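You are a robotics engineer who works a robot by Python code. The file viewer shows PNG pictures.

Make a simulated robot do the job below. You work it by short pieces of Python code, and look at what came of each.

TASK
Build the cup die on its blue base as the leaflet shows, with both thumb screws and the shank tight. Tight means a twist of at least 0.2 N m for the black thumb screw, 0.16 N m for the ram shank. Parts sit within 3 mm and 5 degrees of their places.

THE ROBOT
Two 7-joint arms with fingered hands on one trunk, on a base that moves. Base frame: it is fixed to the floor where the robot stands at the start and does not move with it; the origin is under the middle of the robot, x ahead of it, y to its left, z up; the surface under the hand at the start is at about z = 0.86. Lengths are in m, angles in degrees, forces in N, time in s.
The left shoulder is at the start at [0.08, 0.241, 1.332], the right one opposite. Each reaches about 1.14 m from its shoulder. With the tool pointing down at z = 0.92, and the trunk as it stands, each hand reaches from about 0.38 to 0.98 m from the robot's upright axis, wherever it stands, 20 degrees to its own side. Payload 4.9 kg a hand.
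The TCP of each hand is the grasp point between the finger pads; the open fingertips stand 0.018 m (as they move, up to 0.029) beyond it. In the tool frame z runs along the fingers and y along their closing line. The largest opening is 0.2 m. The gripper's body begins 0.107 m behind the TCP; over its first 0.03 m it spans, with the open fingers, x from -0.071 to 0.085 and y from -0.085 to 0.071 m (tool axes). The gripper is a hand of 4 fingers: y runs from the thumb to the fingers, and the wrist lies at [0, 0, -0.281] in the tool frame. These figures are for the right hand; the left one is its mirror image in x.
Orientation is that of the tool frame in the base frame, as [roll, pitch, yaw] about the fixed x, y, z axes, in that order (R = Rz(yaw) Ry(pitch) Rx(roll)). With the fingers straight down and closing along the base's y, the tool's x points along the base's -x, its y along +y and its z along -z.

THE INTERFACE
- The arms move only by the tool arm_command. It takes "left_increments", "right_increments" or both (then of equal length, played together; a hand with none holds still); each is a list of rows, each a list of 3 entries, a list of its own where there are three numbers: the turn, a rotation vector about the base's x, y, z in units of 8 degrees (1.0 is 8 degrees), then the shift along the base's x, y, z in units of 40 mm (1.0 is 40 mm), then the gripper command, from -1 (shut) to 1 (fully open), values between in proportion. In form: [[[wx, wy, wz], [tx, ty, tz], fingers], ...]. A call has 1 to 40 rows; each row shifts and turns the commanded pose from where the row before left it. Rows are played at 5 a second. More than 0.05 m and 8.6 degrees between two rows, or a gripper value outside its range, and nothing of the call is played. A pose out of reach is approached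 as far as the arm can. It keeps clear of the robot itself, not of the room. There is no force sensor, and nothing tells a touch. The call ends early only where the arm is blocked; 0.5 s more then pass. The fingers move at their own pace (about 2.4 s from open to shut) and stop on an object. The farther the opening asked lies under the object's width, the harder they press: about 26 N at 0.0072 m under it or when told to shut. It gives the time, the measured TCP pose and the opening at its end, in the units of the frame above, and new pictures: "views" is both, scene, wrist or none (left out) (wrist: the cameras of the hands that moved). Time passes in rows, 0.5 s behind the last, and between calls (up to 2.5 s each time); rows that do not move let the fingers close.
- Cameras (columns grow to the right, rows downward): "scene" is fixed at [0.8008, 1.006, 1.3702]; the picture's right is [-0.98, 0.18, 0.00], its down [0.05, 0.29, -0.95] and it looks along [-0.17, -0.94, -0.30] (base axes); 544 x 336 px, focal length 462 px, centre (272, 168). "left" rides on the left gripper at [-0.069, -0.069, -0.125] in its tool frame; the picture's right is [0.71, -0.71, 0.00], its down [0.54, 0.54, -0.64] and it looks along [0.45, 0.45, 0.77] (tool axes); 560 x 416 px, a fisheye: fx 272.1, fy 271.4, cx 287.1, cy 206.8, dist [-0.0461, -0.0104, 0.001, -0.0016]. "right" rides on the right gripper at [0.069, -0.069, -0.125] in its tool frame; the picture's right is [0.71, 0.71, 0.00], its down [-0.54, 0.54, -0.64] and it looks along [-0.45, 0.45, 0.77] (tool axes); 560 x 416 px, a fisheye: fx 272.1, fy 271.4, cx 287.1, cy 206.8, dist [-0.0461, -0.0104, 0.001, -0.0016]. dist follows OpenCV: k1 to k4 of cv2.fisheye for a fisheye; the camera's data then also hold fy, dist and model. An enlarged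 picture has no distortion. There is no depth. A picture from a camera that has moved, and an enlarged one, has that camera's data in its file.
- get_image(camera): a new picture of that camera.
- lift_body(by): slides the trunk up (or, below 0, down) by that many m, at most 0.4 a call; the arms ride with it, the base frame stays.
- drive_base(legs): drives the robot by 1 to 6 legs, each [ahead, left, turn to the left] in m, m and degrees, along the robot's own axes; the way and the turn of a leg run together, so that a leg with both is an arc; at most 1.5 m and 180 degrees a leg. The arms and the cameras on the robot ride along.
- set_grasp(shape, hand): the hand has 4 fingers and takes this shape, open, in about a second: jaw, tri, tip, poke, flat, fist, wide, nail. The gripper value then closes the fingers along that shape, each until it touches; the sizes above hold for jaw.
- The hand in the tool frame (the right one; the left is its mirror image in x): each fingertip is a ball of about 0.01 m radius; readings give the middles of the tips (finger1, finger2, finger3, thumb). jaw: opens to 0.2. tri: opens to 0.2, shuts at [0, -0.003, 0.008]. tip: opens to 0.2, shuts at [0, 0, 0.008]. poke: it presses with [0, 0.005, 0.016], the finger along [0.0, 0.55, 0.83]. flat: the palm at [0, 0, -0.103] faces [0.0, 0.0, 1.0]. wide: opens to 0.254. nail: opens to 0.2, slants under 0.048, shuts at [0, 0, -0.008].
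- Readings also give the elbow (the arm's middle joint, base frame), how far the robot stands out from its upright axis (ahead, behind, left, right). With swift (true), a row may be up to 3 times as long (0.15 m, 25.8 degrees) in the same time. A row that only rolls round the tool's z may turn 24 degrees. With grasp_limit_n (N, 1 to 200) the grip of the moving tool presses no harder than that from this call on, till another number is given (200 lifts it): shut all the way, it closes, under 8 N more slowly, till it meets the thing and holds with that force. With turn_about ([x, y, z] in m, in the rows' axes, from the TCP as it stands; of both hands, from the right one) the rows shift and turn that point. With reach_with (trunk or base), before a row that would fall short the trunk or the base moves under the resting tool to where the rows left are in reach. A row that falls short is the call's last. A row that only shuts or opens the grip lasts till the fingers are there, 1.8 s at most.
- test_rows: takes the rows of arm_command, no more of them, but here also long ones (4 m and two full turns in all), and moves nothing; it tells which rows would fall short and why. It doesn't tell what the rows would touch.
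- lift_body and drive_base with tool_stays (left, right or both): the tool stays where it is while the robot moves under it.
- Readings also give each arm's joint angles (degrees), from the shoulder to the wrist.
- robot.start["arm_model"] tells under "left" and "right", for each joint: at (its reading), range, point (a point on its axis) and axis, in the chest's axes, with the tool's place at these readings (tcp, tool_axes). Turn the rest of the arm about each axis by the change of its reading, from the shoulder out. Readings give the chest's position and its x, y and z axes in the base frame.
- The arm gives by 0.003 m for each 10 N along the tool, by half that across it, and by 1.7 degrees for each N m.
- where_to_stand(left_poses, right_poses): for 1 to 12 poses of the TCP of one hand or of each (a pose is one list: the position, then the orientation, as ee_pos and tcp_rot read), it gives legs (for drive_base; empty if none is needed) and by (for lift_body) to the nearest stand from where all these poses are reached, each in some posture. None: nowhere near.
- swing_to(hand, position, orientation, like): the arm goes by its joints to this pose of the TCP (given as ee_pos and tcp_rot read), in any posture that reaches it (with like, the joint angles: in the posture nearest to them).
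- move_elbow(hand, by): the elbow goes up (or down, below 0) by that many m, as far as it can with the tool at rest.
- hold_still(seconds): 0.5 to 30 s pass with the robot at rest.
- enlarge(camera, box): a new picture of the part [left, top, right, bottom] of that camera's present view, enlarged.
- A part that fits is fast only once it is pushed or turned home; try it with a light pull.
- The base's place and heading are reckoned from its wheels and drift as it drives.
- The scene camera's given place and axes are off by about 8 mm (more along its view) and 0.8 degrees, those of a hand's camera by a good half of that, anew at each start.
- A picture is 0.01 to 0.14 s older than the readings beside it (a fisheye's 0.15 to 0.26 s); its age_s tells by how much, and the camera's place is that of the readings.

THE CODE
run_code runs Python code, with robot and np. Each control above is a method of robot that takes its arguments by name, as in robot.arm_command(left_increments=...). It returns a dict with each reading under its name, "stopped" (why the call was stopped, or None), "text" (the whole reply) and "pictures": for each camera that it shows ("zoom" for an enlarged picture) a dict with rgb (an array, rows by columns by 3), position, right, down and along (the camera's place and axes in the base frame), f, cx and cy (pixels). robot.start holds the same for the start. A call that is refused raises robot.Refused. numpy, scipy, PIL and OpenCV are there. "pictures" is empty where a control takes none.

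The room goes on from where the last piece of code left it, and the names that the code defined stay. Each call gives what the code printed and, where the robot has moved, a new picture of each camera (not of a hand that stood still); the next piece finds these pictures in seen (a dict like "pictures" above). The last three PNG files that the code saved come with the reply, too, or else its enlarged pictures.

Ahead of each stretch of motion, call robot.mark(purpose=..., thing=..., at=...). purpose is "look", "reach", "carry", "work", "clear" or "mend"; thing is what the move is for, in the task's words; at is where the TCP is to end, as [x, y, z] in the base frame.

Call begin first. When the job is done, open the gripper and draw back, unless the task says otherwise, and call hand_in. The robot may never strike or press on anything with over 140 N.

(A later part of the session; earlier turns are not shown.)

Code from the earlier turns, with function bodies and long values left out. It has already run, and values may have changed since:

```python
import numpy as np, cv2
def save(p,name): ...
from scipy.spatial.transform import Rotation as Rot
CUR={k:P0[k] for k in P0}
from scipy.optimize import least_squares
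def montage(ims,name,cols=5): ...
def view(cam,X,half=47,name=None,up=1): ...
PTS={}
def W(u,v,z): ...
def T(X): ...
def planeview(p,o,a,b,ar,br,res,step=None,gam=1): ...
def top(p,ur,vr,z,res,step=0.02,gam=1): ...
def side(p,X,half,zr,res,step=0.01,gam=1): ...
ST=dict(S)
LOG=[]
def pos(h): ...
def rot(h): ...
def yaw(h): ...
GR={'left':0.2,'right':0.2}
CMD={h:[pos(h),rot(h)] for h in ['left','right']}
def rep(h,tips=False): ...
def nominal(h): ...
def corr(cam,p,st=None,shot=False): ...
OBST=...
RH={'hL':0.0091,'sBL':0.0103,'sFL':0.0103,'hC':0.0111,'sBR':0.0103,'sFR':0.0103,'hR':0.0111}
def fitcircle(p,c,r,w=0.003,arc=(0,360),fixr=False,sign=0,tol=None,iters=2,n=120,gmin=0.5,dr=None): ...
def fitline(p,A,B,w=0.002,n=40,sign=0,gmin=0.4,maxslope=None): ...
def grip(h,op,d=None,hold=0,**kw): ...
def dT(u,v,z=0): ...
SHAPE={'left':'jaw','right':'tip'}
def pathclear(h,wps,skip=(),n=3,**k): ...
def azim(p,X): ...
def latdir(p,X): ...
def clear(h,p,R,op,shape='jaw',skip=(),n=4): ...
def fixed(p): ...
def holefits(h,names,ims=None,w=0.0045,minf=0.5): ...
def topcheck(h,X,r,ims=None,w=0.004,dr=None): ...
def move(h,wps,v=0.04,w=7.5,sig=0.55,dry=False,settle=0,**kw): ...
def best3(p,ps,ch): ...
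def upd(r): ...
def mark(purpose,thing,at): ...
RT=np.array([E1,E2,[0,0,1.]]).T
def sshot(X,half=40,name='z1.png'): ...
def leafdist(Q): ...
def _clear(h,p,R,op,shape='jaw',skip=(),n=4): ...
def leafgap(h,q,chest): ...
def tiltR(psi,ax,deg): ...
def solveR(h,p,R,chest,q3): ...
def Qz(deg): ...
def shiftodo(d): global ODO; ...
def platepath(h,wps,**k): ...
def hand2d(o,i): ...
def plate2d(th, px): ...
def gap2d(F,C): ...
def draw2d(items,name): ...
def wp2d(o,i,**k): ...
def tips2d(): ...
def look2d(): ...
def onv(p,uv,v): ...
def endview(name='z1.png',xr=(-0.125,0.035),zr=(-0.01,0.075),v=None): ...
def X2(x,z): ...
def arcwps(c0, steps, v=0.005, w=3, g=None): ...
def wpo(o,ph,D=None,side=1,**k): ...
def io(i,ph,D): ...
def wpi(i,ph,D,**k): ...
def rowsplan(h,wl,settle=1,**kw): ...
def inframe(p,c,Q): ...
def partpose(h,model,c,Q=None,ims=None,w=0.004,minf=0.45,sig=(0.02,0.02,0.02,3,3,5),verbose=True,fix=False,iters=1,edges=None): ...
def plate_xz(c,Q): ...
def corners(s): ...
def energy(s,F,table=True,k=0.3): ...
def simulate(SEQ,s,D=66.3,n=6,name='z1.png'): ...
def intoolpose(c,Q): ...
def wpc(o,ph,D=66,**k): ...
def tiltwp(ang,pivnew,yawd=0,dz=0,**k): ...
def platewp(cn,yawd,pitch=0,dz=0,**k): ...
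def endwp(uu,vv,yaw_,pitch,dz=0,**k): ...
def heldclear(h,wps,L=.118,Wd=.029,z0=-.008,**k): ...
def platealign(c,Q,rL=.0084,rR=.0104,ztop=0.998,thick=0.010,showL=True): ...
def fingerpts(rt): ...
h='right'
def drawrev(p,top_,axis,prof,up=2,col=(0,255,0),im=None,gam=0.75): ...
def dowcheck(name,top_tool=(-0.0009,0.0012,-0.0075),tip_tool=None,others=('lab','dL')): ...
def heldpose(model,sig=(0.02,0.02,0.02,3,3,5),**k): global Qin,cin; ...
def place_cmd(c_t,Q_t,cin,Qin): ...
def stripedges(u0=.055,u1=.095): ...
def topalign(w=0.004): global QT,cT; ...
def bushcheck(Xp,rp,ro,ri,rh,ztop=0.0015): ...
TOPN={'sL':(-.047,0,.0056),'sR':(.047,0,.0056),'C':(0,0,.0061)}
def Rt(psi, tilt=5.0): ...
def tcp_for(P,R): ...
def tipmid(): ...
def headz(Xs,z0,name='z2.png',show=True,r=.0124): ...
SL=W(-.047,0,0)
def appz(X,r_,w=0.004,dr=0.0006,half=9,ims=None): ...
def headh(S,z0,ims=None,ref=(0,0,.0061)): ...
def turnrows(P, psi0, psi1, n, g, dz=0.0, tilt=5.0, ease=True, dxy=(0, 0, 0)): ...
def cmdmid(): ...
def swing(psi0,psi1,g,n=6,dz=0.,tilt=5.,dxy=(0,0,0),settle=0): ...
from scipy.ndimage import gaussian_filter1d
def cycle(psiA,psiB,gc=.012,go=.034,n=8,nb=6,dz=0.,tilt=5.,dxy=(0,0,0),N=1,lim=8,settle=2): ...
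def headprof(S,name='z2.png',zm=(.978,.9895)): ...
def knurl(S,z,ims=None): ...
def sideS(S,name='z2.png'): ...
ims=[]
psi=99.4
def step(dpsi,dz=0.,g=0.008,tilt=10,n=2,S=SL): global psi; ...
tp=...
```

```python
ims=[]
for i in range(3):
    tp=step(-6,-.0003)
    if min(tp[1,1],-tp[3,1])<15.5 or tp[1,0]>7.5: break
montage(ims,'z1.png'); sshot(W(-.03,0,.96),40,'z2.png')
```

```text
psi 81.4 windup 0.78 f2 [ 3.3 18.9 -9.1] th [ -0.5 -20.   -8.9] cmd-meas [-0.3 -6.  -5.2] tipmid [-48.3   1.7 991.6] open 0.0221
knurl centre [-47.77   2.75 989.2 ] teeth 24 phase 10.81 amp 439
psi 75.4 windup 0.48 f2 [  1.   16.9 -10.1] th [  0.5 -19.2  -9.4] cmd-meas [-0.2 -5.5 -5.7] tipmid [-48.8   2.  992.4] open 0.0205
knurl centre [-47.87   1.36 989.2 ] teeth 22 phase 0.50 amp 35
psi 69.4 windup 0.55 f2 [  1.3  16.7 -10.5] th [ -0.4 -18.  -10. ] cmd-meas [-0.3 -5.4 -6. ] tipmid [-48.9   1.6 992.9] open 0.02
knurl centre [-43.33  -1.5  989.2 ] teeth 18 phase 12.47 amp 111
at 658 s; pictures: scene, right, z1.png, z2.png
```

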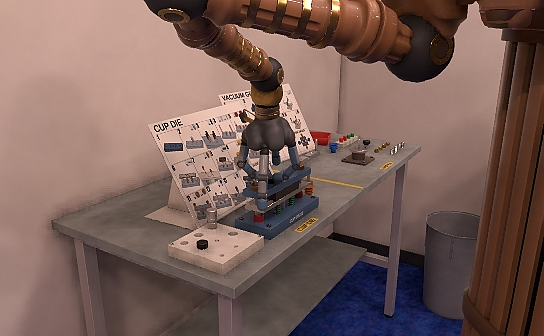

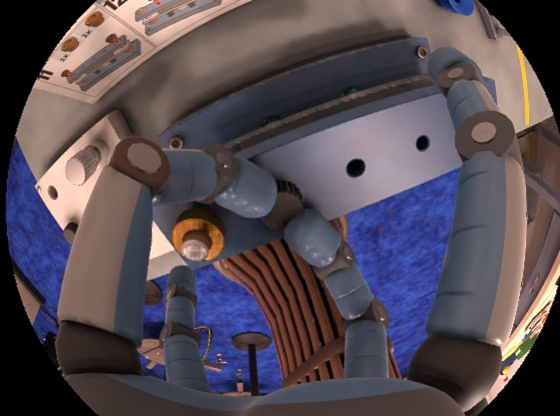

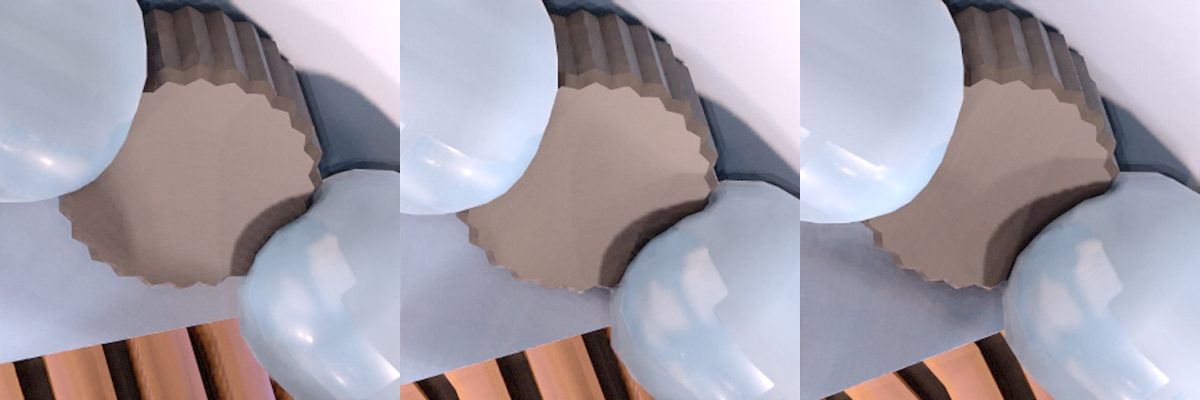

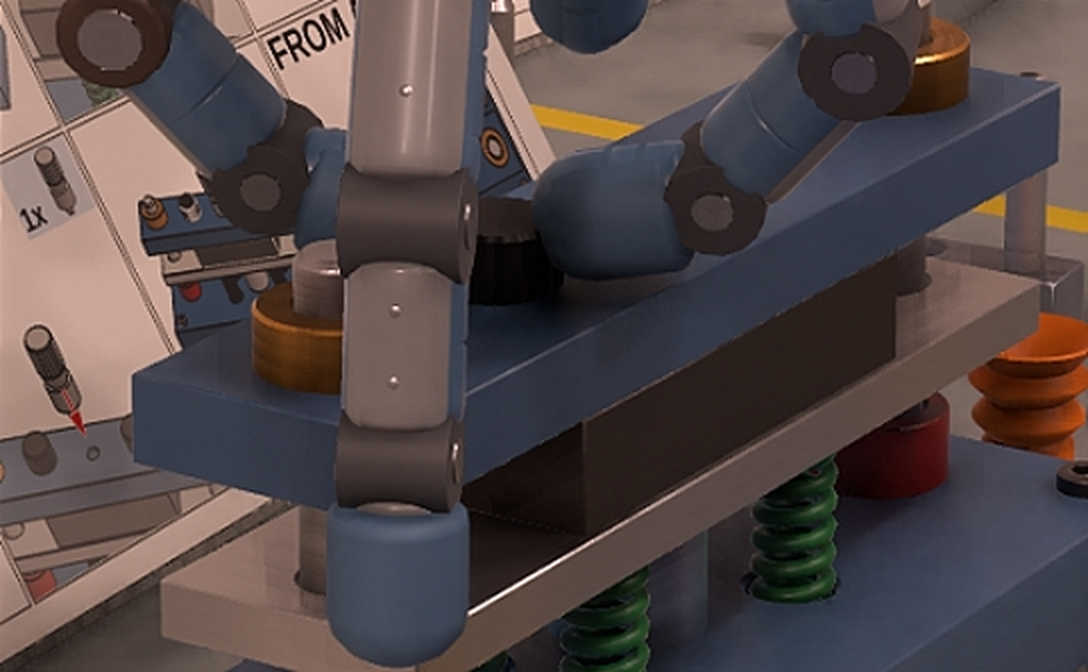

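```python
def flutes(S,z=.9892):
    # knurl phase from the near rim's teeth, in the world and against the hand
    X=np.r_[S[:2],z]; p=view(h,X,34); a0=azim(p,X); best=None
    a=np.radians(np.arange(a0-75,a0+75,0.5)); out=[]
    f=fitcircle(p,X,.0126,0.004,dr=0.0003,gmin=0.3); c=f['c']
    im=planeview(p,c,np.array([np.cos(np.radians(a0+90)),np.sin(np.radians(a0+90)),0]),-np.array([np.cos(np.radians(a0)),np.sin(np.radians(a0)),0])*-1,(-.017,.017),(-.017,.024),0.00011)
    return np.clip(255*(im/max(np.percentile(im,99),1))**.6,0,255).astype(np.uint8)
ims=[]
for i in range(4):
    tp=step(-6,-.0005)
    if min(tp[1,1],-tp[3,1])<14.5 or tp[1,0]>7.5: break
montage(ims,'z1.png')
```

```text
psi 63.4 windup 0.58 f2 [  2.4  16.3 -11.2] th [ -0.4 -18.  -10. ] cmd-meas [-0.8 -6.  -6.4] tipmid [-49.1   1.9 993.2] open 0.0201
knurl centre [-47.37   2.45 989.2 ] teeth 23 phase 1.32 amp 323
psi 57.4 windup 0.52 f2 [  3.8  16.6 -11.3] th [  0.  -16.7 -11. ] cmd-meas [-0.  -6.3 -6.7] tipmid [-4.780e+01  4.000e-01  9.937e+02] open 0.0206
knurl centre [-46.02   2.35 989.2 ] teeth 25 phase 1.83 amp 404
psi 51.4 windup 0.53 f2 [  2.9  15.7 -10.5] th [ -0.2 -17.9 -11.2] cmd-meas [-0.6 -6.7 -7.5] tipmid [-49.    1.4 993.6] open 0.021
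knurl centre [-47.01   1.97 989.2 ] teeth 26 phase 0.73 amp 190
psi 45.4 windup 0.80 f2 [  4.1  15.  -11.8] th [ -0.2 -17.9 -11.2] cmd-meas [-1.  -6.6 -7.8] tipmid [-48.7   2.1 994.2] open 0.0209
knurl centre [-47.23   1.78 989.2 ] teeth 21 phase 1.19 amp 198
at 662 s; pictures: scene, right, z1.png
```

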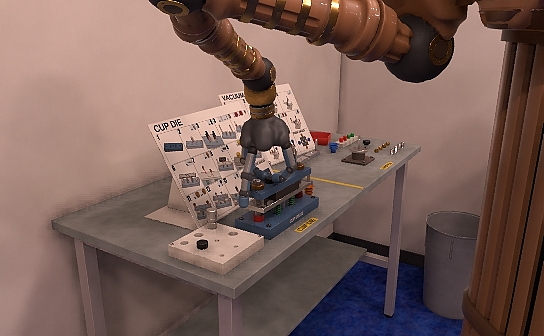

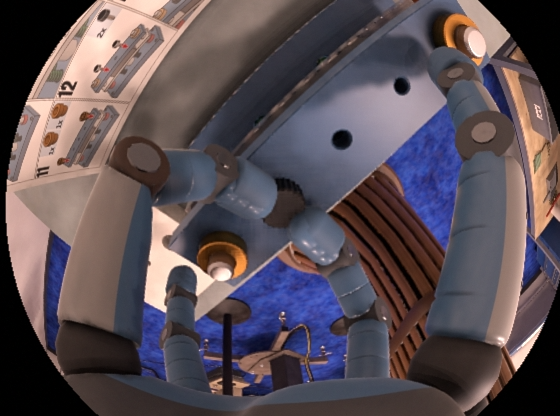

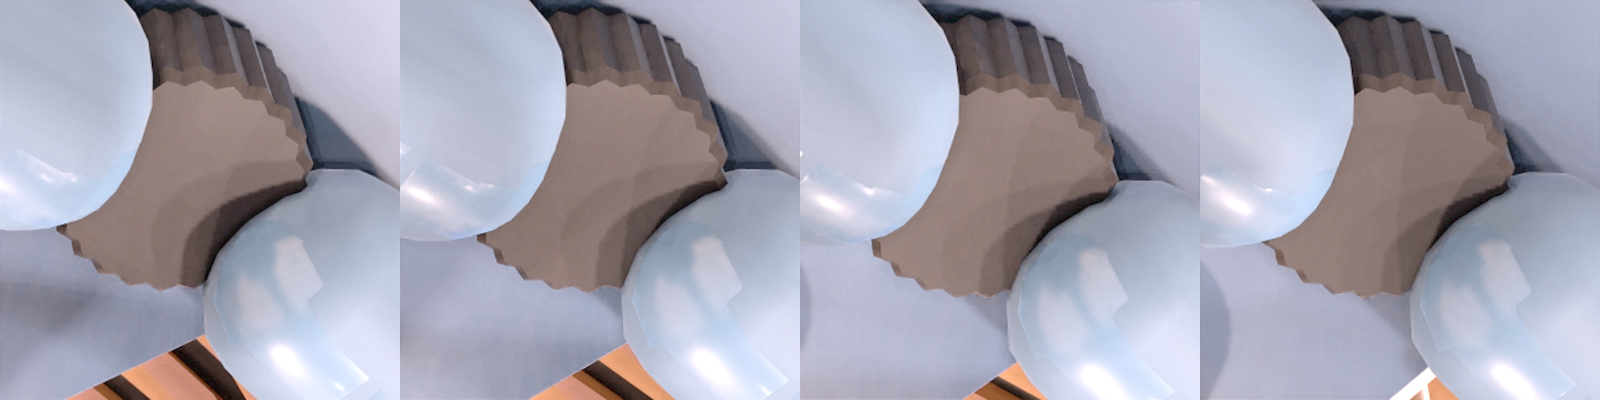

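```python
def worldyaw():
    # true yaw of the tool, from the fixed base's back edge and the tray's near edge
    o=[]
    for A,B,X,half in ((W(-.12,.055,.8904),W(.02,.055,.8904),W(-.05,.055,.8904),110),(W(-.1675,.0,.8885),W(-.1678,.09,.8885),W(-.168,.05,.8885),70)):
        try:
            l=fitline(view(h,X,half),A,B,0.004,maxslope=0.04,n=80); d=T(l['B'])-T(l['A']); d0=T(B)-T(A)
            o.append((round(float(yaw(h)-np.degrees(np.arctan2(d[1],d[0])-np.arctan2(d0[1],d0[0]))),2),round(l['frac'],2)))
        except Exception as e: o.append(None)
    return o
r=upd(robot.get_image(camera='right')); print(worldyaw(),yaw(h),ST['right_joint angles']); i1=CUR[h]['rgb'].copy()
grip(h,0.034,hold=2); rep(h,True)
r=upd(robot.get_image(camera='right')); print(worldyaw(),yaw(h),ST['right_joint angles']); i2=CUR[h]['rgb'].copy()
ims=[]; knurl(SL,.9892,ims); montage([i1,i2],'z1.png')
```

```text
[(46.33, 0.84), (45.06, 0.41)] 46.19999999999998 [-14.3, 106.2, 110.5, 140.1, 93.0, 54.8, -79.3]
t 663.7 right [ 0.5874 -0.1018  0.9792] T [-44.   -1.1 979.2] rpy [179.8, -10.3, -134.2] psi 45.8 open 0.0337 cmd-meas [ 3.4 -4.5 -4.5] [ 0.08 -0.35 -0.36]
   q [-14.0, 105.9, 110.9, 140.1, 93.5, 54.7, -79.4] elbow [0.7973, 0.2597, 1.4357] chest z 1.3284
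   tips [[146.3, 0.2, -13.4], [0.1, 27.0, -7.8], [-140.9, -0.4, -7.8], [0.1, -26.5, -7.9]]
[(46.05, 0.66), (45.07, 0.5)] 45.80000000000001 [-14.0, 105.9, 110.9, 140.1, 93.5, 54.7, -79.4]
knurl centre [-45.71   1.09 989.2 ] teeth 24 phase 0.03 amp 525
at 664 s; pictures: scene, right, z1.png
```

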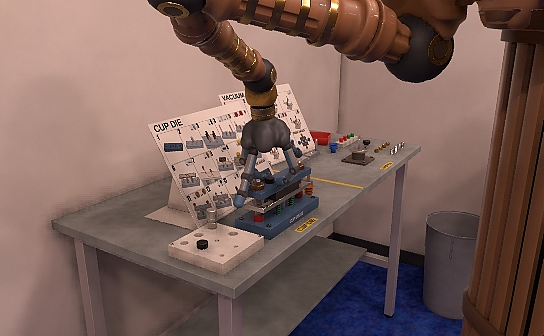

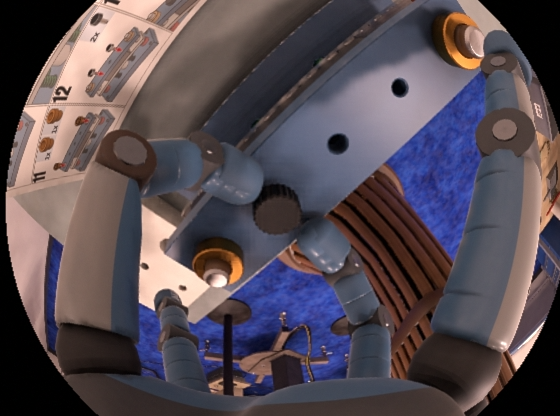

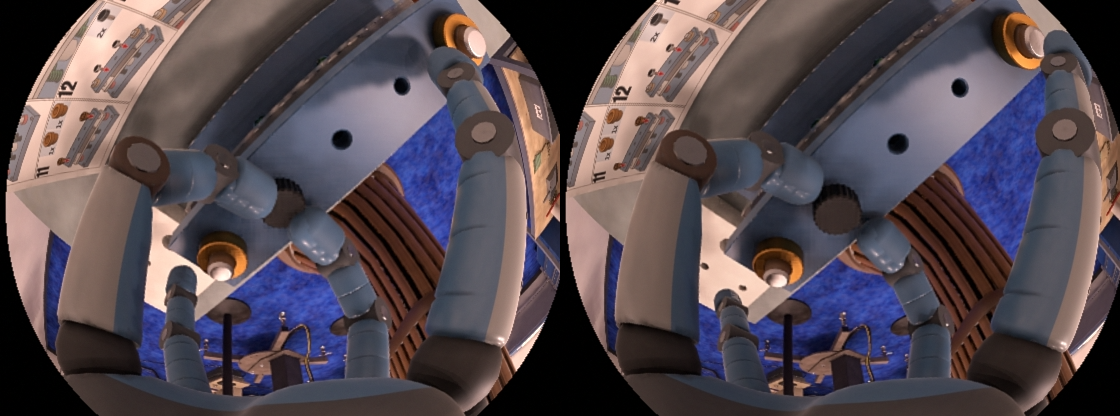

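```python
r=upd(robot.get_image(camera='right')); r2=upd(robot.get_image(camera='scene'))
save(CUR['right']['rgb'],'z1.png'); save(CUR['scene']['rgb'],'z2.png')
p=view('scene',W(0,0,.97),170); save(p['rgb'],'z3.png')
print({k:ST[k] for k in ST if 'right' in k})
print(OBST)
```

```text
{'right_ee_pos': [0.5874, -0.1018, 0.9792], 'right_tcp_rot': [179.8, -10.3, -134.2], 'right_opening': 0.0337, 'right_shape': 'nail', 'right_fingertips': [[0.1463, 0.0002, -0.0134], [0.0001, 0.027, -0.0078], [-0.1409, -0.0004, -0.0078], [0.0001, -0.0265, -0.0079]], 'right_joint angles': [-14.0, 105.9, 110.9, 140.1, 93.5, 54.7, -79.4], 'right_elbow': [0.7973, 0.2597, 1.4357], "right joints allow a turn about the tool's z of": [250.0, -90.0]}
{'shank': ('c', -0.196, 0.075, 0.0125, 0.9365), 'scrA': ('c', -0.295, 0.021, 0.013, 0.906), 'tray': ('b', -0.322, -0.169, -0.059, 0.099, 0.8885), 'base': ('b', -0.13, 0.13, -0.054, 0.054, 0.8903814970256227), 'table': ('b', -0.35, 1.1, -0.11, 0.53, 0.860739755437944), 'bluecup': ('c', 0.178, 0.092, 0.023, 0.905), 'orangecup': ('c', 0.1795, 0.004, 0.016, 0.906), 'punch': ('c', 0, 0, 0.016, 0.938432468747958), 'stand': ('b', 0.575, 0.678, -0.022, 0.081, 0.874), 'disc': ('c', 0.627, 0.03, 0.037, 0.906), 'pin': ('c', 0.627, 0.03, 0.005, 0.96), 'bluecup2': ('c', 0.69, 0.165, 0.023, 0.905), 'knob': ('c', 0.885, 0.095, 0.02, 0.885), 'washer': ('c', 0.8, 0.095, 0.016, 0.872), 'buttons': ('b', 0.78, 0.98, 0.16, 0.21, 0.9), 'st0': ('c', 0.7905, -0.051, 0.0075, 0.89), 'br0': ('c', 0.79, 0.014, 0.009, 0.875), 'st1': ('c', 0.8355, -0.051, 0.0075, 0.89), 'br1': ('c', 0.8350000000000001, 0.014, 0.009, 0.875), 'st2': ('c', 0.8805, -0.051, 0.0075, 0.89), 'br2': ('c', 0.88, 0.014, 0.009, 0.875), 'st3': ('c', 0.9255, -0.051, 0.0075, 0.89), 'br3': ('c', 0.925, 0.014, 0.009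, 0.875), 'barpin4': ('c', 0.63, 0.21, 0.005, 0.935), 'sFR': ('c', 0.036, -0.0165, 0.009, 0.9225), 'barpin1': ('c', 0.272, 0.035, 0.005, 0.925), 'barpin2': ('c', 0.254, 0.198, 0.005, 0.925), 'barpin3': ('c', 0.447, 0.204, 0.005, 0.925), 'bar1': ('b', 0.243, 0.284, 0.022, 0.215, 0.876), 'bar2': ('b', 0.437, 0.64, 0.19, 0.222, 0.876), 'sBR': ('c', 0.036, 0.0165, 0.009, 0.9225), 'sBL': ('c', -0.036, 0.0165, 0.009, 0.9225), 'sFL': ('c', -0.036, -0.0165, 0.009, 0.9225), 'pilR': ('c', 0.1, 0, 0.01, 0.998), 'pilL': ('c', -0.1, 0, 0.008, 0.998), 'col1': ('c', 0.1, 0, 0.016, 0.907), 'col2': ('c', -0.1, 0, 0.014, 0.907), 'cupback': ('c', 0.117, 0.451, 0.02, 0.9), 'strip': ('b', -0.118, 0.118, -0.029, 0.029, 0.9345), 'dowR': ('c', 0.03, -0.017, 0.006, 0.949), 'dowL': ('c', -0.03, 0.017, 0.006, 0.949), 'block': ('b', -0.0585, 0.0585, -0.028, 0.028, 0.958), 'top': ('b', -0.124, 0.124, -0.029, 0.029, 0.976), 'bushR': ('c', 0.1, 0, 0.018, 0.988), 'bushL': ('c', -0.1, 0, 0.016, 0.988)}
at 664 s; pictures: z1.png, z2.png, z3.png
```

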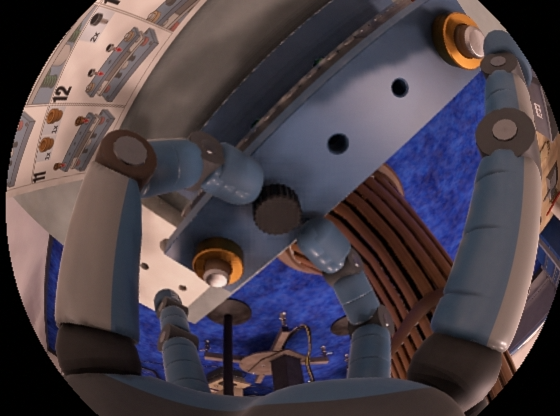

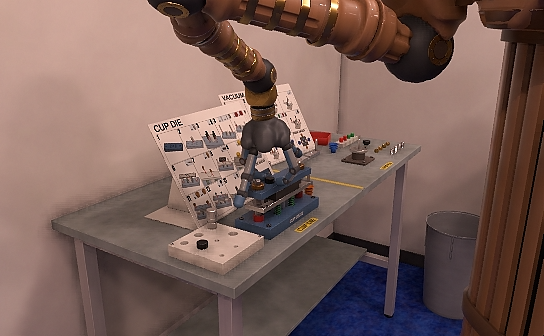

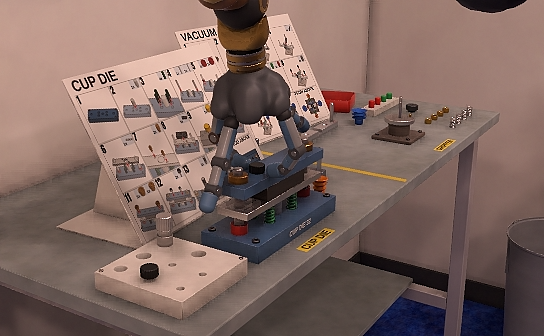

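```python
SR=W(.047,0,0)
R1=Rt(1.4,5); camo=R1@nominal(h)[0]; print(camo, T(W(0,0,0)+camo))
p1=np.r_[SR[:2]-camo[:2],1.047]; print(T(p1))
wps=[dict(d=[0,0,.026],v=.015),dict(p=p1,R=R1,v=.02,w=8)]
pathclear(h,wps,skip=('top',))
move(h,wps,dry=True)
SA=W(-.2951,.0207,0)
mark('reach','second thumb screw',np.r_[SA[:2],.9107])
move(h,wps,settle=1); rep(h)
r=upd(robot.set_grasp(shape='tip',hand=h)); SHAPE[h]='tip'; GR[h]=0.2; tipz=0.0075
r=upd(robot.get_image(camera='right')); rep(h,True)
ims=[]
for X in (W(.047,0,.9755),W(0,0,.9755)):
    p=view(h,X,16); ims.append(cv2.resize(np.clip(255*(p['rgb']/max(np.percentile(p['rgb'],99),1))**.45,0,255).astype(np.uint8),(500,500)))
montage(ims,'z1.png')
```

```text
[-0.05643132 -0.07069984  0.13056423] [0.09011006 0.00794594 0.13056423]
[-0.04311006 -0.00794594  1.047     ]
clear [(4.1, 'block', 'f2'), (7.7, 'pilR', 'f1'), (16.1, 'dowL', 'th')]
9 every row is in reach
t 665.8 right [ 0.5797 -0.0929  1.0507] T [ -45.2  -12.8 1050.7] rpy [-179.8, -4.9, -178.4] psi 1.6 open 0.0337 cmd-meas [ 2.1 -4.8 -3.7] [ 0.2   0.11 -0.22]
   q [-13.1, 108.5, 98.8, 140.3, 80.4, 67.3, -35.2] elbow [0.7928, 0.2485, 1.466] chest z 1.3292
t 666.7 right [ 0.5797 -0.0932  1.0504] T [ -44.9  -12.6 1050.4] rpy [-179.9, -4.9, -178.2] psi 1.8 open 0.1895 cmd-meas [ 2.1 -4.5 -3.4] [ 0.1   0.1  -0.41]
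   q [-13.0, 108.5, 98.9, 140.3, 80.4, 67.3, -35.3] elbow [0.7928, 0.2485, 1.466] chest z 1.3292
   tips [[146.3, 0.2, -13.4], [-0.4, 105.4, 9.3], [-146.2, 0.6, -13.4], [-0.3, -107.6, 9.3]]
at 667 s; pictures: scene, right, z1.png
```

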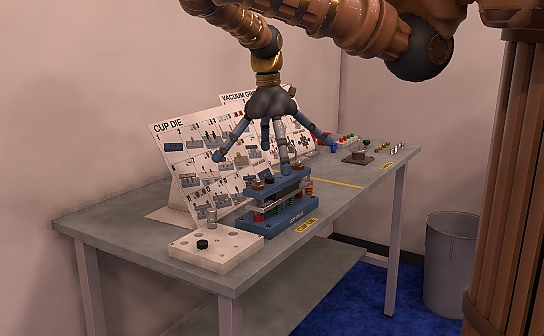

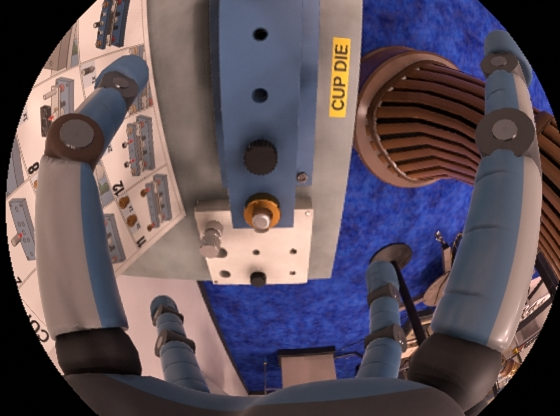

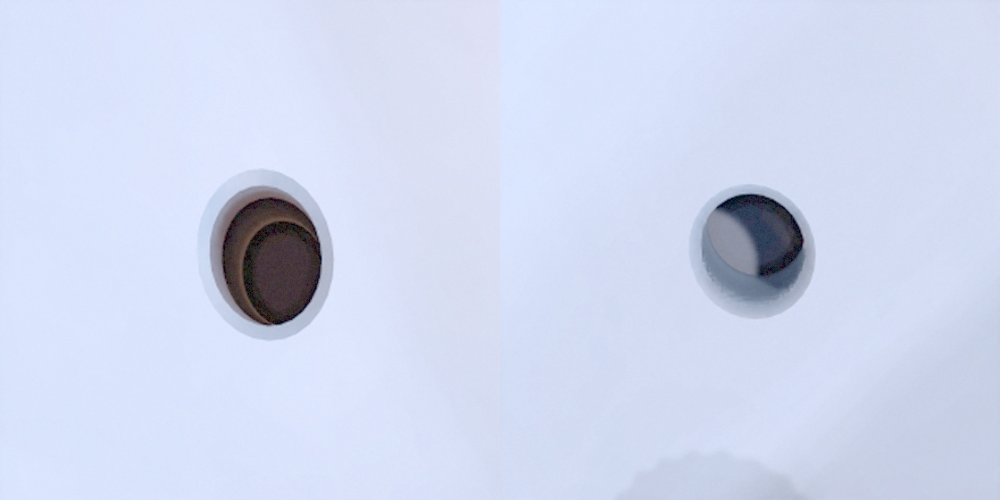

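```python
print(T(corr(h,CUR[h])['position']))
p=view(h,W(.047,0,.9755),14)
ims=[top(p,(.037,.057),(-.01,.01),z,0.00004,0.002,0.4) for z in (.9755,.958)]
montage(ims,'z1.png')
ims=[]
cT,QT=partpose(h,{k:v for k,v in TOPN.items() if k!='sL'},W(0,0,.9755),RT.copy(),ims=ims,iters=3,sig=(0.02,0.02,0.0003,.2,.2,5),edges=[([-.08,-.0287,0],[.04,-.0287,0]),([-.08,.0287,0],[.04,.0287,0])])
print(worldyaw())
try:
    F=holefits(h,[k for k in RH if k in PTS],ims); print(len(F))
except Exception as e: print(e)
print(list(RH))
montage(ims,'z2.png',6)
```

```text
[ 0.04222794 -0.00883831  1.17171021]
centre T [2.8000e-01 2.2000e-01 9.7589e+02] yaw -1.01 long-axis rise -0.15 cross rise 0.03 from TCP (T axes) [ 45.21  12.84 -74.51]
    [('sR', 11.34, 1.0, 0.2), ('C', 12.31, 1.0, 0.3)] [0, 1] [-1.  -0.6  0.9  0.5]
[(1.87, 1.0), (1.33, 0.61)]
code26:13: RuntimeWarning: invalid value encountered in scalar power
  d=np.array(c)-p['position']; L=np.linalg.norm(d); return L/p['f']*((d@p['along'])/L)**1.3
arange: cannot compute length
['hL', 'sBL', 'sFL', 'hC', 'sBR', 'sFR', 'hR', 'tp_big', 'tp_small', 'tp_s1', 'tp_s2', 'tp_c', 'db_c', 'db_d1', 'db_t1', 'dR', 'dL']
at 667 s; pictures: z1.png, z2.png
```

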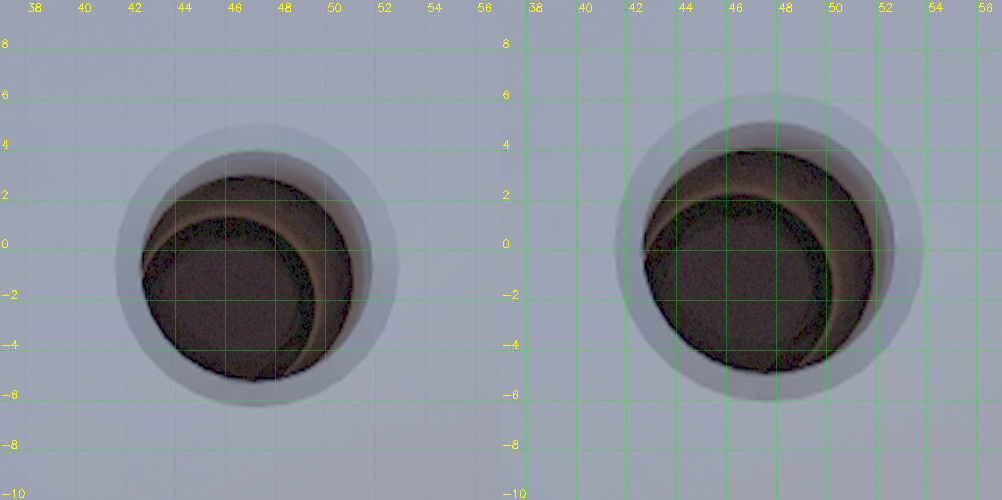

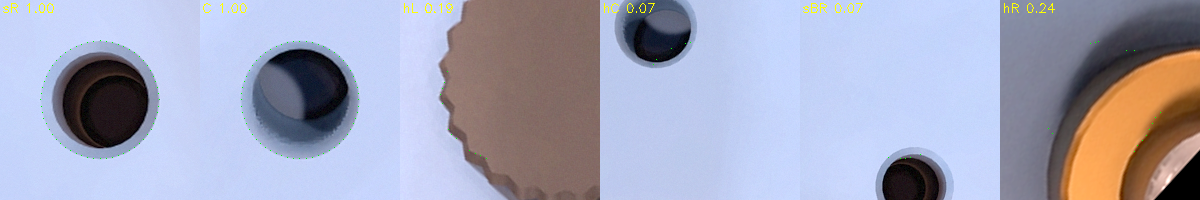

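```python
p=view(h,W(.047,0,.9755),9)
res=0.00003
im=top(p,(.040,.054),(-.007,.007),.958,res,None,0.4).astype(float)
g=gaussian_filter1d(gaussian_filter1d(im[...,0],3,axis=0),3,axis=1)
from scipy.ndimage import map_coordinates
def ring(c,rr,angs,mode):
    P=[]
    for a in np.radians(angs):
        r_=np.arange(rr[0],rr[1],0.01); u=c[0]+r_*np.cos(a); v=c[1]+r_*np.sin(a)
        s=map_coordinates(g,[(7-v)/(res*1e3),(u-40)/(res*1e3)],order=1); d=np.gradient(s)
        k=np.argmax(d) if mode=='up' else np.argmin(d) if mode=='down' else np.argmax(s); P.append((u[k],v[k]))
    P=np.array(P); x=least_squares(lambda y:np.linalg.norm(P-y[:2],axis=1)-y[2],[c[0],c[1],np.mean(rr)],loss='soft_l1',f_scale=.05); return x.x.round(2),x.fun.std().round(3)
print('thread inner',ring((46.3,-1.7),(3.3,4.0),np.arange(-45,155,4),'up'))
print('thread peak',ring((46.3,-1.7),(3.5,4.3),np.arange(-45,155,4),'pk'))
print('plate bottom',ring((47.3,-.6),(4.2,4.9),np.arange(-30,130,4),'up'))
print('thread floor',ring((46.0,-2.1),(2.6,3.6),np.arange(-30,150,4),'down'))
save(np.clip((im-20)*2,0,255).astype(np.uint8),'z1.png')
sshot(W(0,0,.95),60,'z2.png')
```

```text
thread inner (array([46.4 , -1.59,  3.84]), np.float64(0.012))
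thread peak (array([46.42, -1.56,  4.02]), np.float64(0.082))
plate bottom (array([47.25, -0.6 ,  4.66]), np.float64(0.013))
thread floor (array([46.34, -1.68,  3.07]), np.float64(0.153))
at 667 s; pictures: z1.png, z2.png
```

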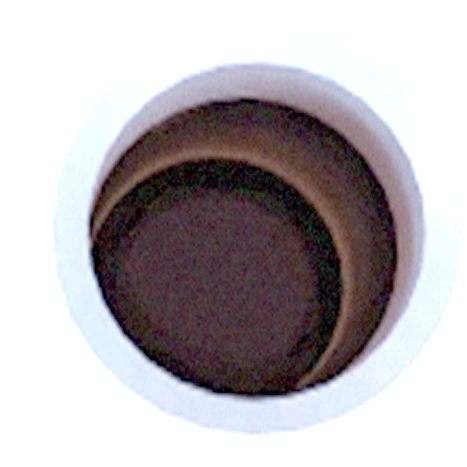

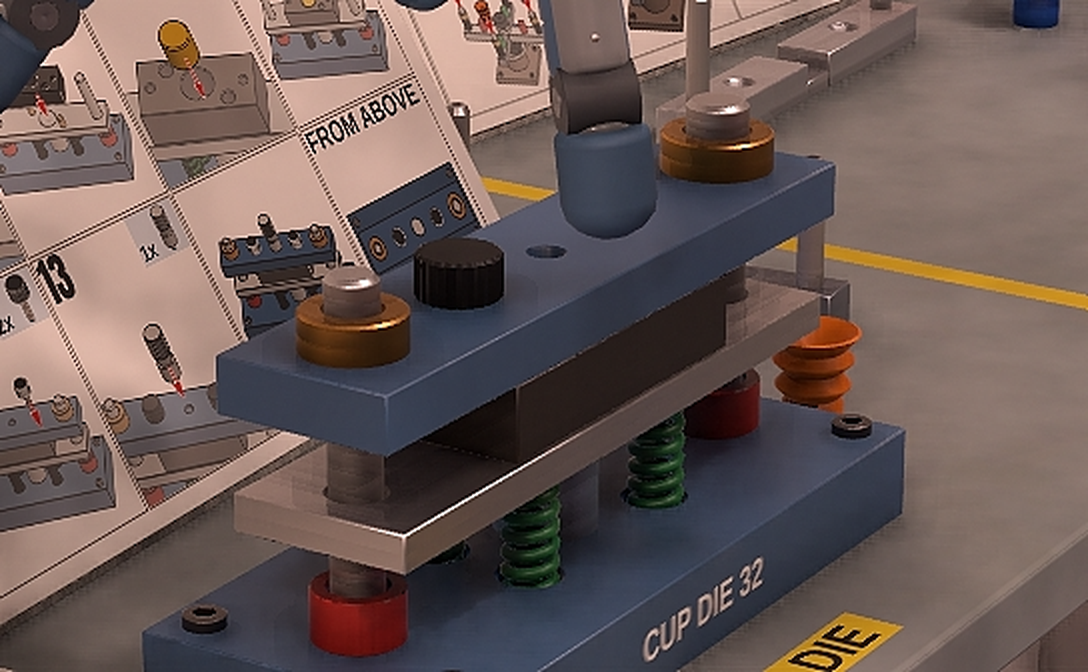

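```python
OBST['scrL']=('c',-.047,0,.013,.9895)
for ps_ in (0,10,20,30,45):
    R=Rt(ps_,5); P=np.r_[SA[:2],.9032]
    print(ps_,clear(h,tcp_for(P,R),R,.04,'tip',skip=('scrA',)))
    o=[]
    for rt,zt in ((.116,.007),(.146,-.0134)):
        for s in (1,-1): o.append((T(tcp_for(P,R)+R@[s*rt,0,zt])*1e3).round(0).tolist())
    print('   ',o)
R=Rt(15,5); Ph=np.r_[SA[:2],.938]
wps=[dict(p=tcp_for(W(-.17,-.005,1.04),Rt(7,5)),R=Rt(7,5),g=.12),dict(p=tcp_for(W(-.28,.018,1.02),R),R=R,g=.06),dict(p=tcp_for(Ph,R),R=R,g=.042,v=.03)]
pathclear(h,wps,n=5); move(h,wps,dry=True)
```

```text
0 [(3.7, 'tray', 'f2'), (31.1, 'shank', 'th'), (31.5, 'table', 'f2'), (74.7, 'base', 'f1')]
    [[-215.0, -63.0, 914.0], [-375.0, 104.0, 894.0], [-196.0, -83.0, 937.0], [-397.0, 127.0, 911.0]]
10 [(3.7, 'tray', 'f2'), (31.5, 'table', 'f2'), (39.8, 'shank', 'th'), (56.0, 'top', 'f1')]
    [[-202.0, -48.0, 914.0], [-388.0, 89.0, 894.0], [-179.0, -64.0, 937.0], [-414.0, 108.0, 911.0]]
20 [(3.7, 'tray', 'f2'), (31.5, 'table', 'f2'), (36.2, 'top', 'f1'), (42.0, 'strip', 'f1')]
    [[-192.0, -31.0, 914.0], [-399.0, 72.0, 894.0], [-166.0, -43.0, 937.0], [-427.0, 86.0, 911.0]]
30 [(3.7, 'tray', 'f2'), (25.5, 'top', 'f1'), (31.5, 'strip', 'f1'), (31.5, 'table', 'f2')]
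    [[-184.0, -12.0, 914.0], [-406.0, 53.0, 894.0], [-157.0, -20.0, 937.0], [-436.0, 62.0, 911.0]]
45 [(3.7, 'tray', 'f2'), (19.8, 'top', 'f1'), (25.8, 'strip', 'f1'), (30.5, 'bushL', 'f1')]
    [[-180.0, 18.0, 914.0], [-411.0, 23.0, 894.0], [-152.0, 17.0, 937.0], [-442.0, 24.0, 911.0]]
clear [(25.6, 'scrA', 'th'), (38.5, 'tray', 'f2'), (44.0, 'top', 'f1'), (47.5, 'pilL', 'th'), (50.4, 'bushL', 'th')]
13 every row is in reach
at 667 s; pictures: scene
```

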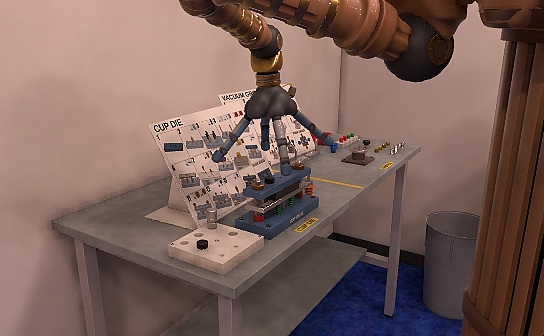

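```python
psi=1.4; R=Rt(psi,5); Ph=np.r_[SA[:2],.932]
wps=[dict(p=tcp_for(W(-.17,-.005,1.04),R),R=R,g=.12),dict(p=tcp_for(W(-.28,.018,1.01),R),R=R,g=.06),dict(p=tcp_for(Ph+[0,-.003,-.002],R),R=R,g=.042,v=.03)]
assert pathclear(h,wps,n=5)>8
move(h,wps,settle=2); rep(h,True)
ims=[]; f=topcheck(h,np.r_[SA[:2],.906],.0122,ims,w=.006); print('tipmid',(T(tipmid())*1e3).round(1)); montage(ims,'z1.png')
```

```text
clear [(17.5, 'scrA', 'f2'), (30.5, 'tray', 'f2'), (38.4, 'shank', 'th'), (44.5, 'pilL', 'th'), (48.1, 'bushL', 'th')]
t 670.5 right [0.7757 0.0653 0.9414] T [-294.9   19.9  941.4] rpy [179.9, -5.1, -178.3] psi 1.7 open 0.0394 cmd-meas [ 1.4 -3.4 -3.9] [-0.1  -0.1  -0.29]
   q [-38.5, 99.9, 112.2, 126.6, 90.1, 66.6, 2.8] elbow [0.7398, 0.4369, 1.3903] chest z 1.3284
   tips [[142.7, -0.3, -10.9], [-0.4, 22.1, 5.3], [-142.4, 0.1, -11.4], [0.2, -27.4, 5.9]]
top [-294.42   23.03  906.  ] dia 25.05 0.39 tool [-5.02 -2.66 35.09]
tipmid [-292.8   21.5  935.8]
at 671 s; pictures: scene, right, z1.png
```

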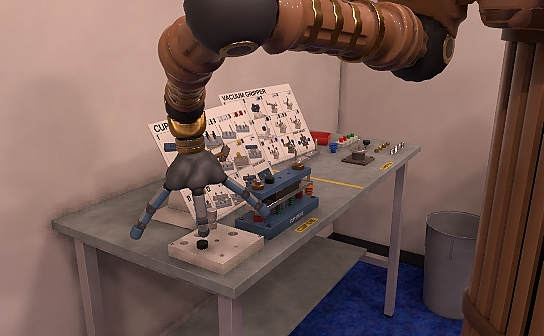

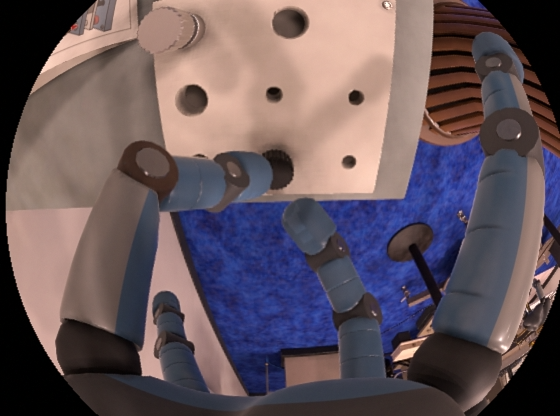

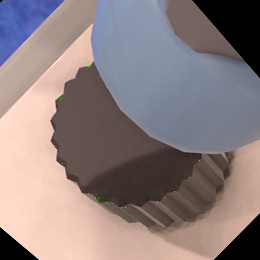

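```python
r=upd(robot.get_image(camera='right')); rep(h,True); print(list(r.keys()))
ims=[]; f=topcheck(h,np.r_[SA[:2],.906],.0125,ims,w=.006,dr=.0004); print('tipmid',(T(tipmid())*1e3).round(1))
p=view(h,np.r_[SA[:2],.906],30); ims.append(top(p,(-.315,-.275),(0,.04),.906,.0001,.005,.7))
montage(ims,'z1.png')
r=upd(robot.get_image(camera='scene'))
X=np.r_[SA[:2],.915]; save(side(view('scene',X,24),X,0.06,(.88,.97),0.00015,0.005,0.7),'z2.png')
```

```text
t 670.5 right [0.7757 0.0653 0.9414] T [-294.9   19.9  941.4] rpy [179.9, -5.1, -178.3] psi 1.7 open 0.0394 cmd-meas [ 1.4 -3.4 -3.9] [-0.1  -0.1  -0.29]
   q [-38.5, 99.9, 112.2, 126.6, 90.1, 66.6, 2.8] elbow [0.7398, 0.4369, 1.3903] chest z 1.3284
   tips [[142.7, -0.3, -10.9], [-0.4, 22.1, 5.3], [-142.4, 0.1, -11.4], [0.2, -27.4, 5.9]]
['stopped', 'text', 'taken', 'pictures']
top [-294.42   23.    906.  ] dia 25.05 0.36 tool [-5.   -2.63 35.09]
tipmid [-292.8   21.5  935.8]
at 671 s; pictures: z1.png, z2.png
```

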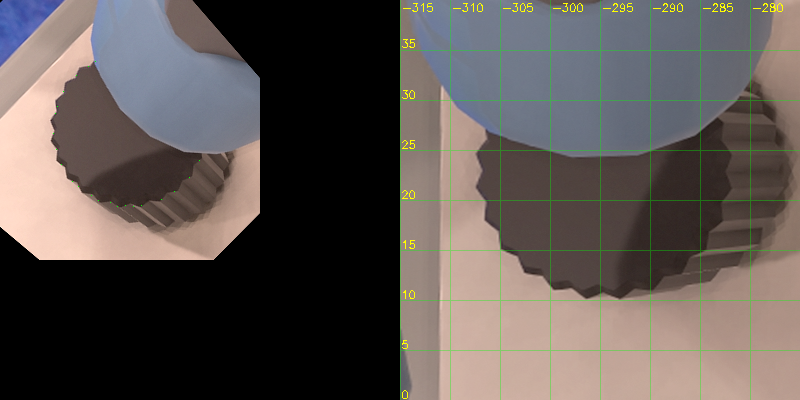

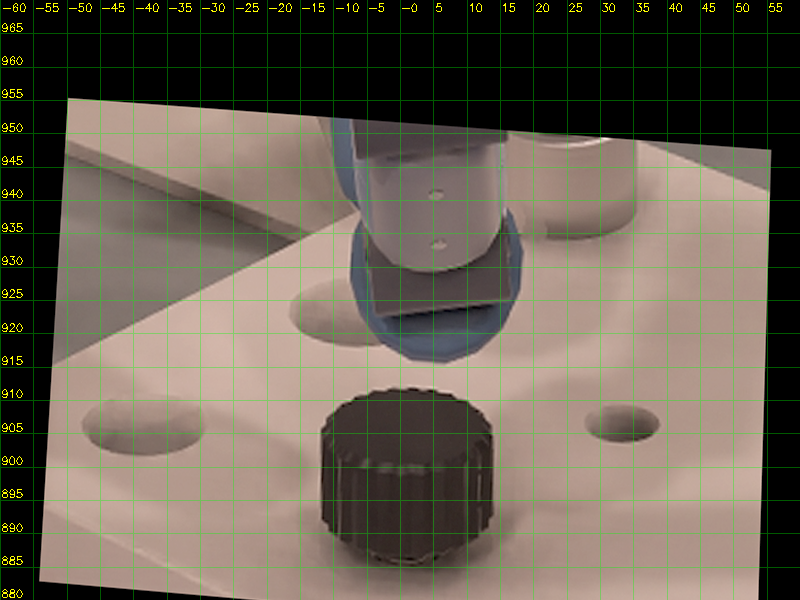

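```python
r=upd(robot.hold_still(seconds=0.5)); rep(h,True); print(r['text'][:1500])
for d in LOG[-6:]: print(d.get('time'),d.get('right_opening'),d.get('right_fingertips'))
```

```text
t 671.0 right [0.7756 0.0653 0.9415] T [-294.8   19.8  941.5] rpy [179.9, -5.1, -178.3] psi 1.7 open 0.0426 cmd-meas [ 1.5 -3.4 -4. ] [-0.1  -0.1  -0.29]
   q [-38.5, 99.9, 112.2, 126.6, 90.1, 66.6, 2.8] elbow [0.7398, 0.4369, 1.3903] chest z 1.3284
   tips [[146.2, -0.8, -13.1], [-0.2, 29.7, 7.4], [-145.7, -0.4, -12.1], [-0.7, -31.0, 7.5]]
time: 671.0
left_ee_pos: [0.5178, 0.947, 0.7991]
left_tcp_rot: [180.0, -0.1, -120.3]
left_opening: 0.0454
left_shape: jaw
left_fingertips: [[-0.0325, -0.0008, 0.0086], [0.0006, 0.0316, 0.0083], [0.032, 0.0002, 0.0082], [-0.0001, -0.0315, 0.0083]]
left_joint angles: [106.9, 98.6, -142.2, 137.8, -128.5, 50.5, 10.9]
left_elbow: [0.2678, 1.1159, 1.3618]
right_ee_pos: [0.7759, 0.0723, 0.9415]
right_tcp_rot: [179.9, -5.1, -178.3]
right_opening: 0.0426
right_shape: tip
right_fingertips: [[0.1462, -0.0008, -0.0131], [-0.0002, 0.0297, 0.0074], [-0.1457, -0.0004, -0.0121], [-0.0007, -0.031, 0.0075]]
right_joint angles: [-38.5, 99.9, 112.2, 126.6, 90.1, 66.6, 2.8]
right_elbow: [0.7401, 0.4439, 1.3903]
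trunk travel left (down, up): [-0.347, 0.493]
robot x, y, heading: [0.2907, 0.4407, -0.4]
stands out: [0.649, 0.3, 0.761, 0.463]
chest position: [0.2923, 0.4454, 1.3284]
chest axes: [[1.0, -0.0048, -0.0026], [0.0048, 1.0, -0.0022], [0.0026, 0.0022, 1.0]]
666.7 0.1895 [[0.1463, 0.0002, -0.0134], [-0.0004, 0.1054, 0.0093], [-0.1462, 0.0006, -0.0134], [-0.0003, -0.1076, 0.0093]]
None None None
670.5 0.0394 [[0.1427, -0.0003, -0.0109], [-0.0004, 0.0221, 0.0053], [-0.1424, 0.0001, -0.0114], [0.0002, -0.0274, 0.0059]]
None None None
None None None
671.0 0.0426 [[0.1462, -0.0008, -0.0131], [-0.0002, 0.0297, 0.0074], [-0.1457, -0.0004, -0.0121], [-0.0007, -0.031, 0.0075]]
at 671 s; pictures: scene, right
```

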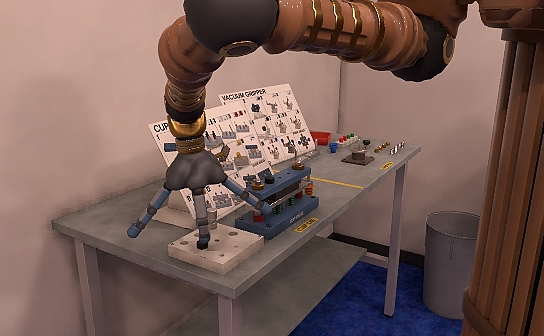

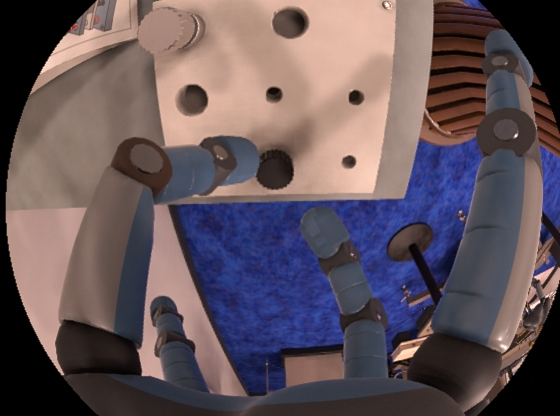

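```python
ims=[]; f=topcheck(h,np.r_[SA[:2],.906],.0125,ims,w=.006,dr=.0004); tm=pos(h)+rot(h)@[0,0,tipz]; print('mid',(T(tm)*1e3).round(1))
r=upd(robot.get_image(camera='scene')); X=np.r_[SA[:2],.915]; ps=view('scene',X,24); L=latdir(ps,X); print('lat dir',T(W(0,0,0)+L)); print('pred lat tip',(tm-X)@L*1e3,'head',(f['c']-X)@L*1e3)
ims.append(side(ps,X,0.04,(.88,.95),0.00015,0.005,0.7)); montage(ims,'z1.png')
```

```text
top [-294.57   22.81  906.  ] dia 24.53 0.51 tool [-5.08 -2.4  35.18]
mid [-294.4   19.3  934. ]
lat dir [ 0.67051392 -0.74189695  0.        ]
pred lat tip 1.5242761274599124 head -1.206687755816636
at 671 s; pictures: z1.png
```

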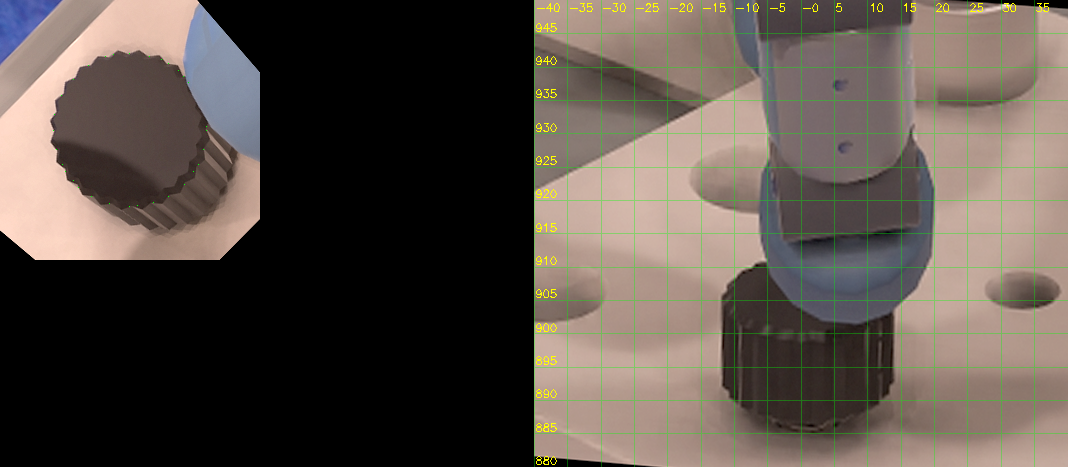

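```python
d=dT(-.0006,.0039,0)
move(h,[dict(d=d+[0,0,-.008],v=.01),dict(d=[0,0,-.0226],v=.012)],settle=1); rep(h,True); print('tipmid',(T(tipmid())*1e3).round(1))
ims=[]; f=topcheck(h,np.r_[SA[:2],.906],.0125,ims,w=.006,dr=.0004)
X=np.r_[SA[:2],.90]; ps=view('scene',X,24); ims.append(side(ps,X,0.04,(.87,.94),0.00015,0.005,0.7)); montage(ims,'z1.png')
```

```text
t 672.6 right [0.7786 0.0641 0.9102] T [-296.    22.8  910.2] rpy [179.9, -5.1, -178.3] psi 1.7 open 0.0426 cmd-meas [ 1.7 -4.5 -3.3] [-0.1  -0.1  -0.29]
   q [-37.1, 97.3, 115.2, 124.7, 93.3, 65.4, 2.4] elbow [0.7456, 0.4329, 1.3713] chest z 1.3284
   tips [[146.2, -0.8, -13.1], [0.3, 29.7, 7.5], [-145.7, -0.4, -12.1], [-0.7, -31.0, 7.5]]
tipmid [-295.3   22.9  902.7]
top [-295.44   21.46  906.  ] dia 25.29 0.75 tool [0.98 0.52 4.3 ]
at 673 s; pictures: scene, right, z1.png
```

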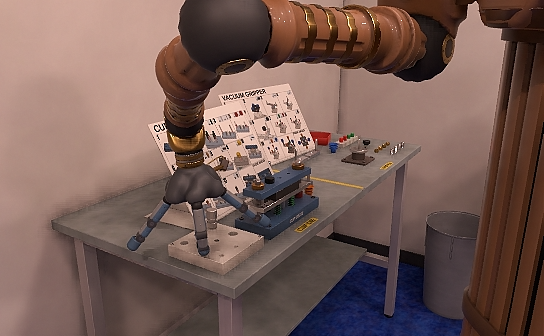

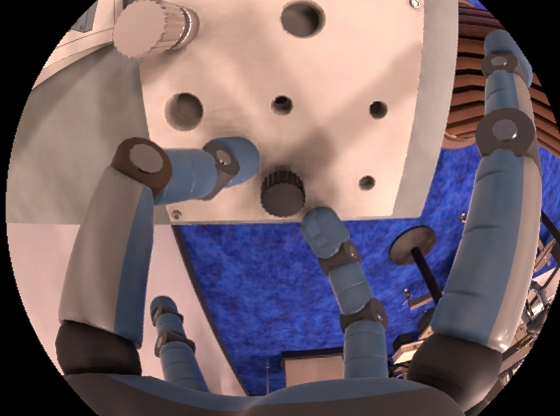

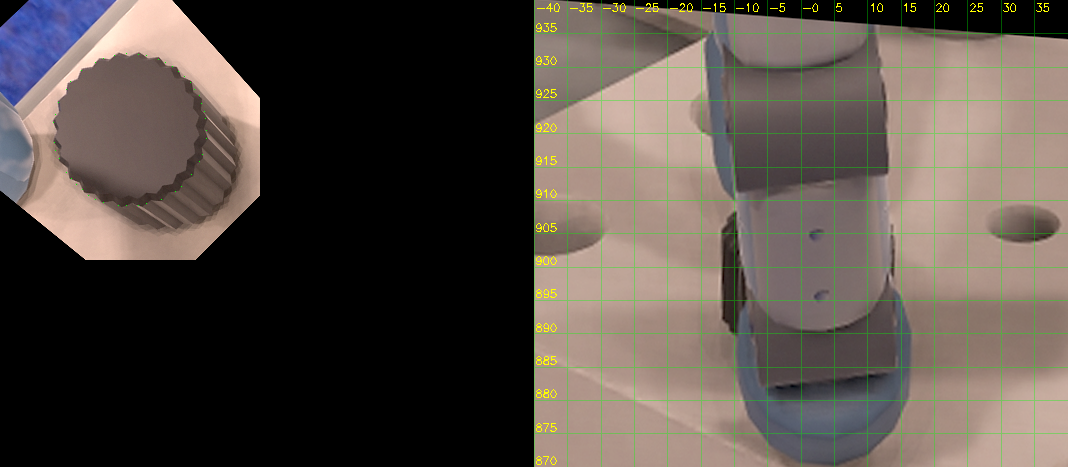

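```python
grip(h,.010,hold=1,grasp_limit_n=12); rep(h,True); print('tipmid',(T(tipmid())*1e3).round(1))
ims=[]; r=upd(robot.get_image(camera='right')); p=view(h,np.r_[SA[:2],.904],45); save(p,'z1.png')
R2=Rt(-79.6,5); Pi=np.r_[SR[:2],1.018]
print(clear(h,tcp_for(Pi,R2),R2,.026,'tip'))
```

```text
t 674.1 right [0.7785 0.064  0.9101] T [-295.9   22.8  910.1] rpy [179.9, -5.1, -178.3] psi 1.7 open 0.0235 cmd-meas [ 1.8 -4.4 -3.2] [-0.1  -0.1  -0.29]
   q [-37.2, 97.3, 115.2, 124.8, 93.4, 65.4, 2.4] elbow [0.7456, 0.4329, 1.3713] chest z 1.3284
   tips [[126.9, 0.1, 0.7], [0.1, 19.6, 6.9], [-127.8, -0.2, 0.9], [-0.1, -18.7, 7.4]]
tipmid [-295.8   22.   903. ]
[(21.0, 'pilR', 'th'), (23.8, 'bushR', 'th'), (31.0, 'top', 'f2'), (49.0, 'block', 'f2')]
at 674 s; pictures: scene, right, z1.png
```

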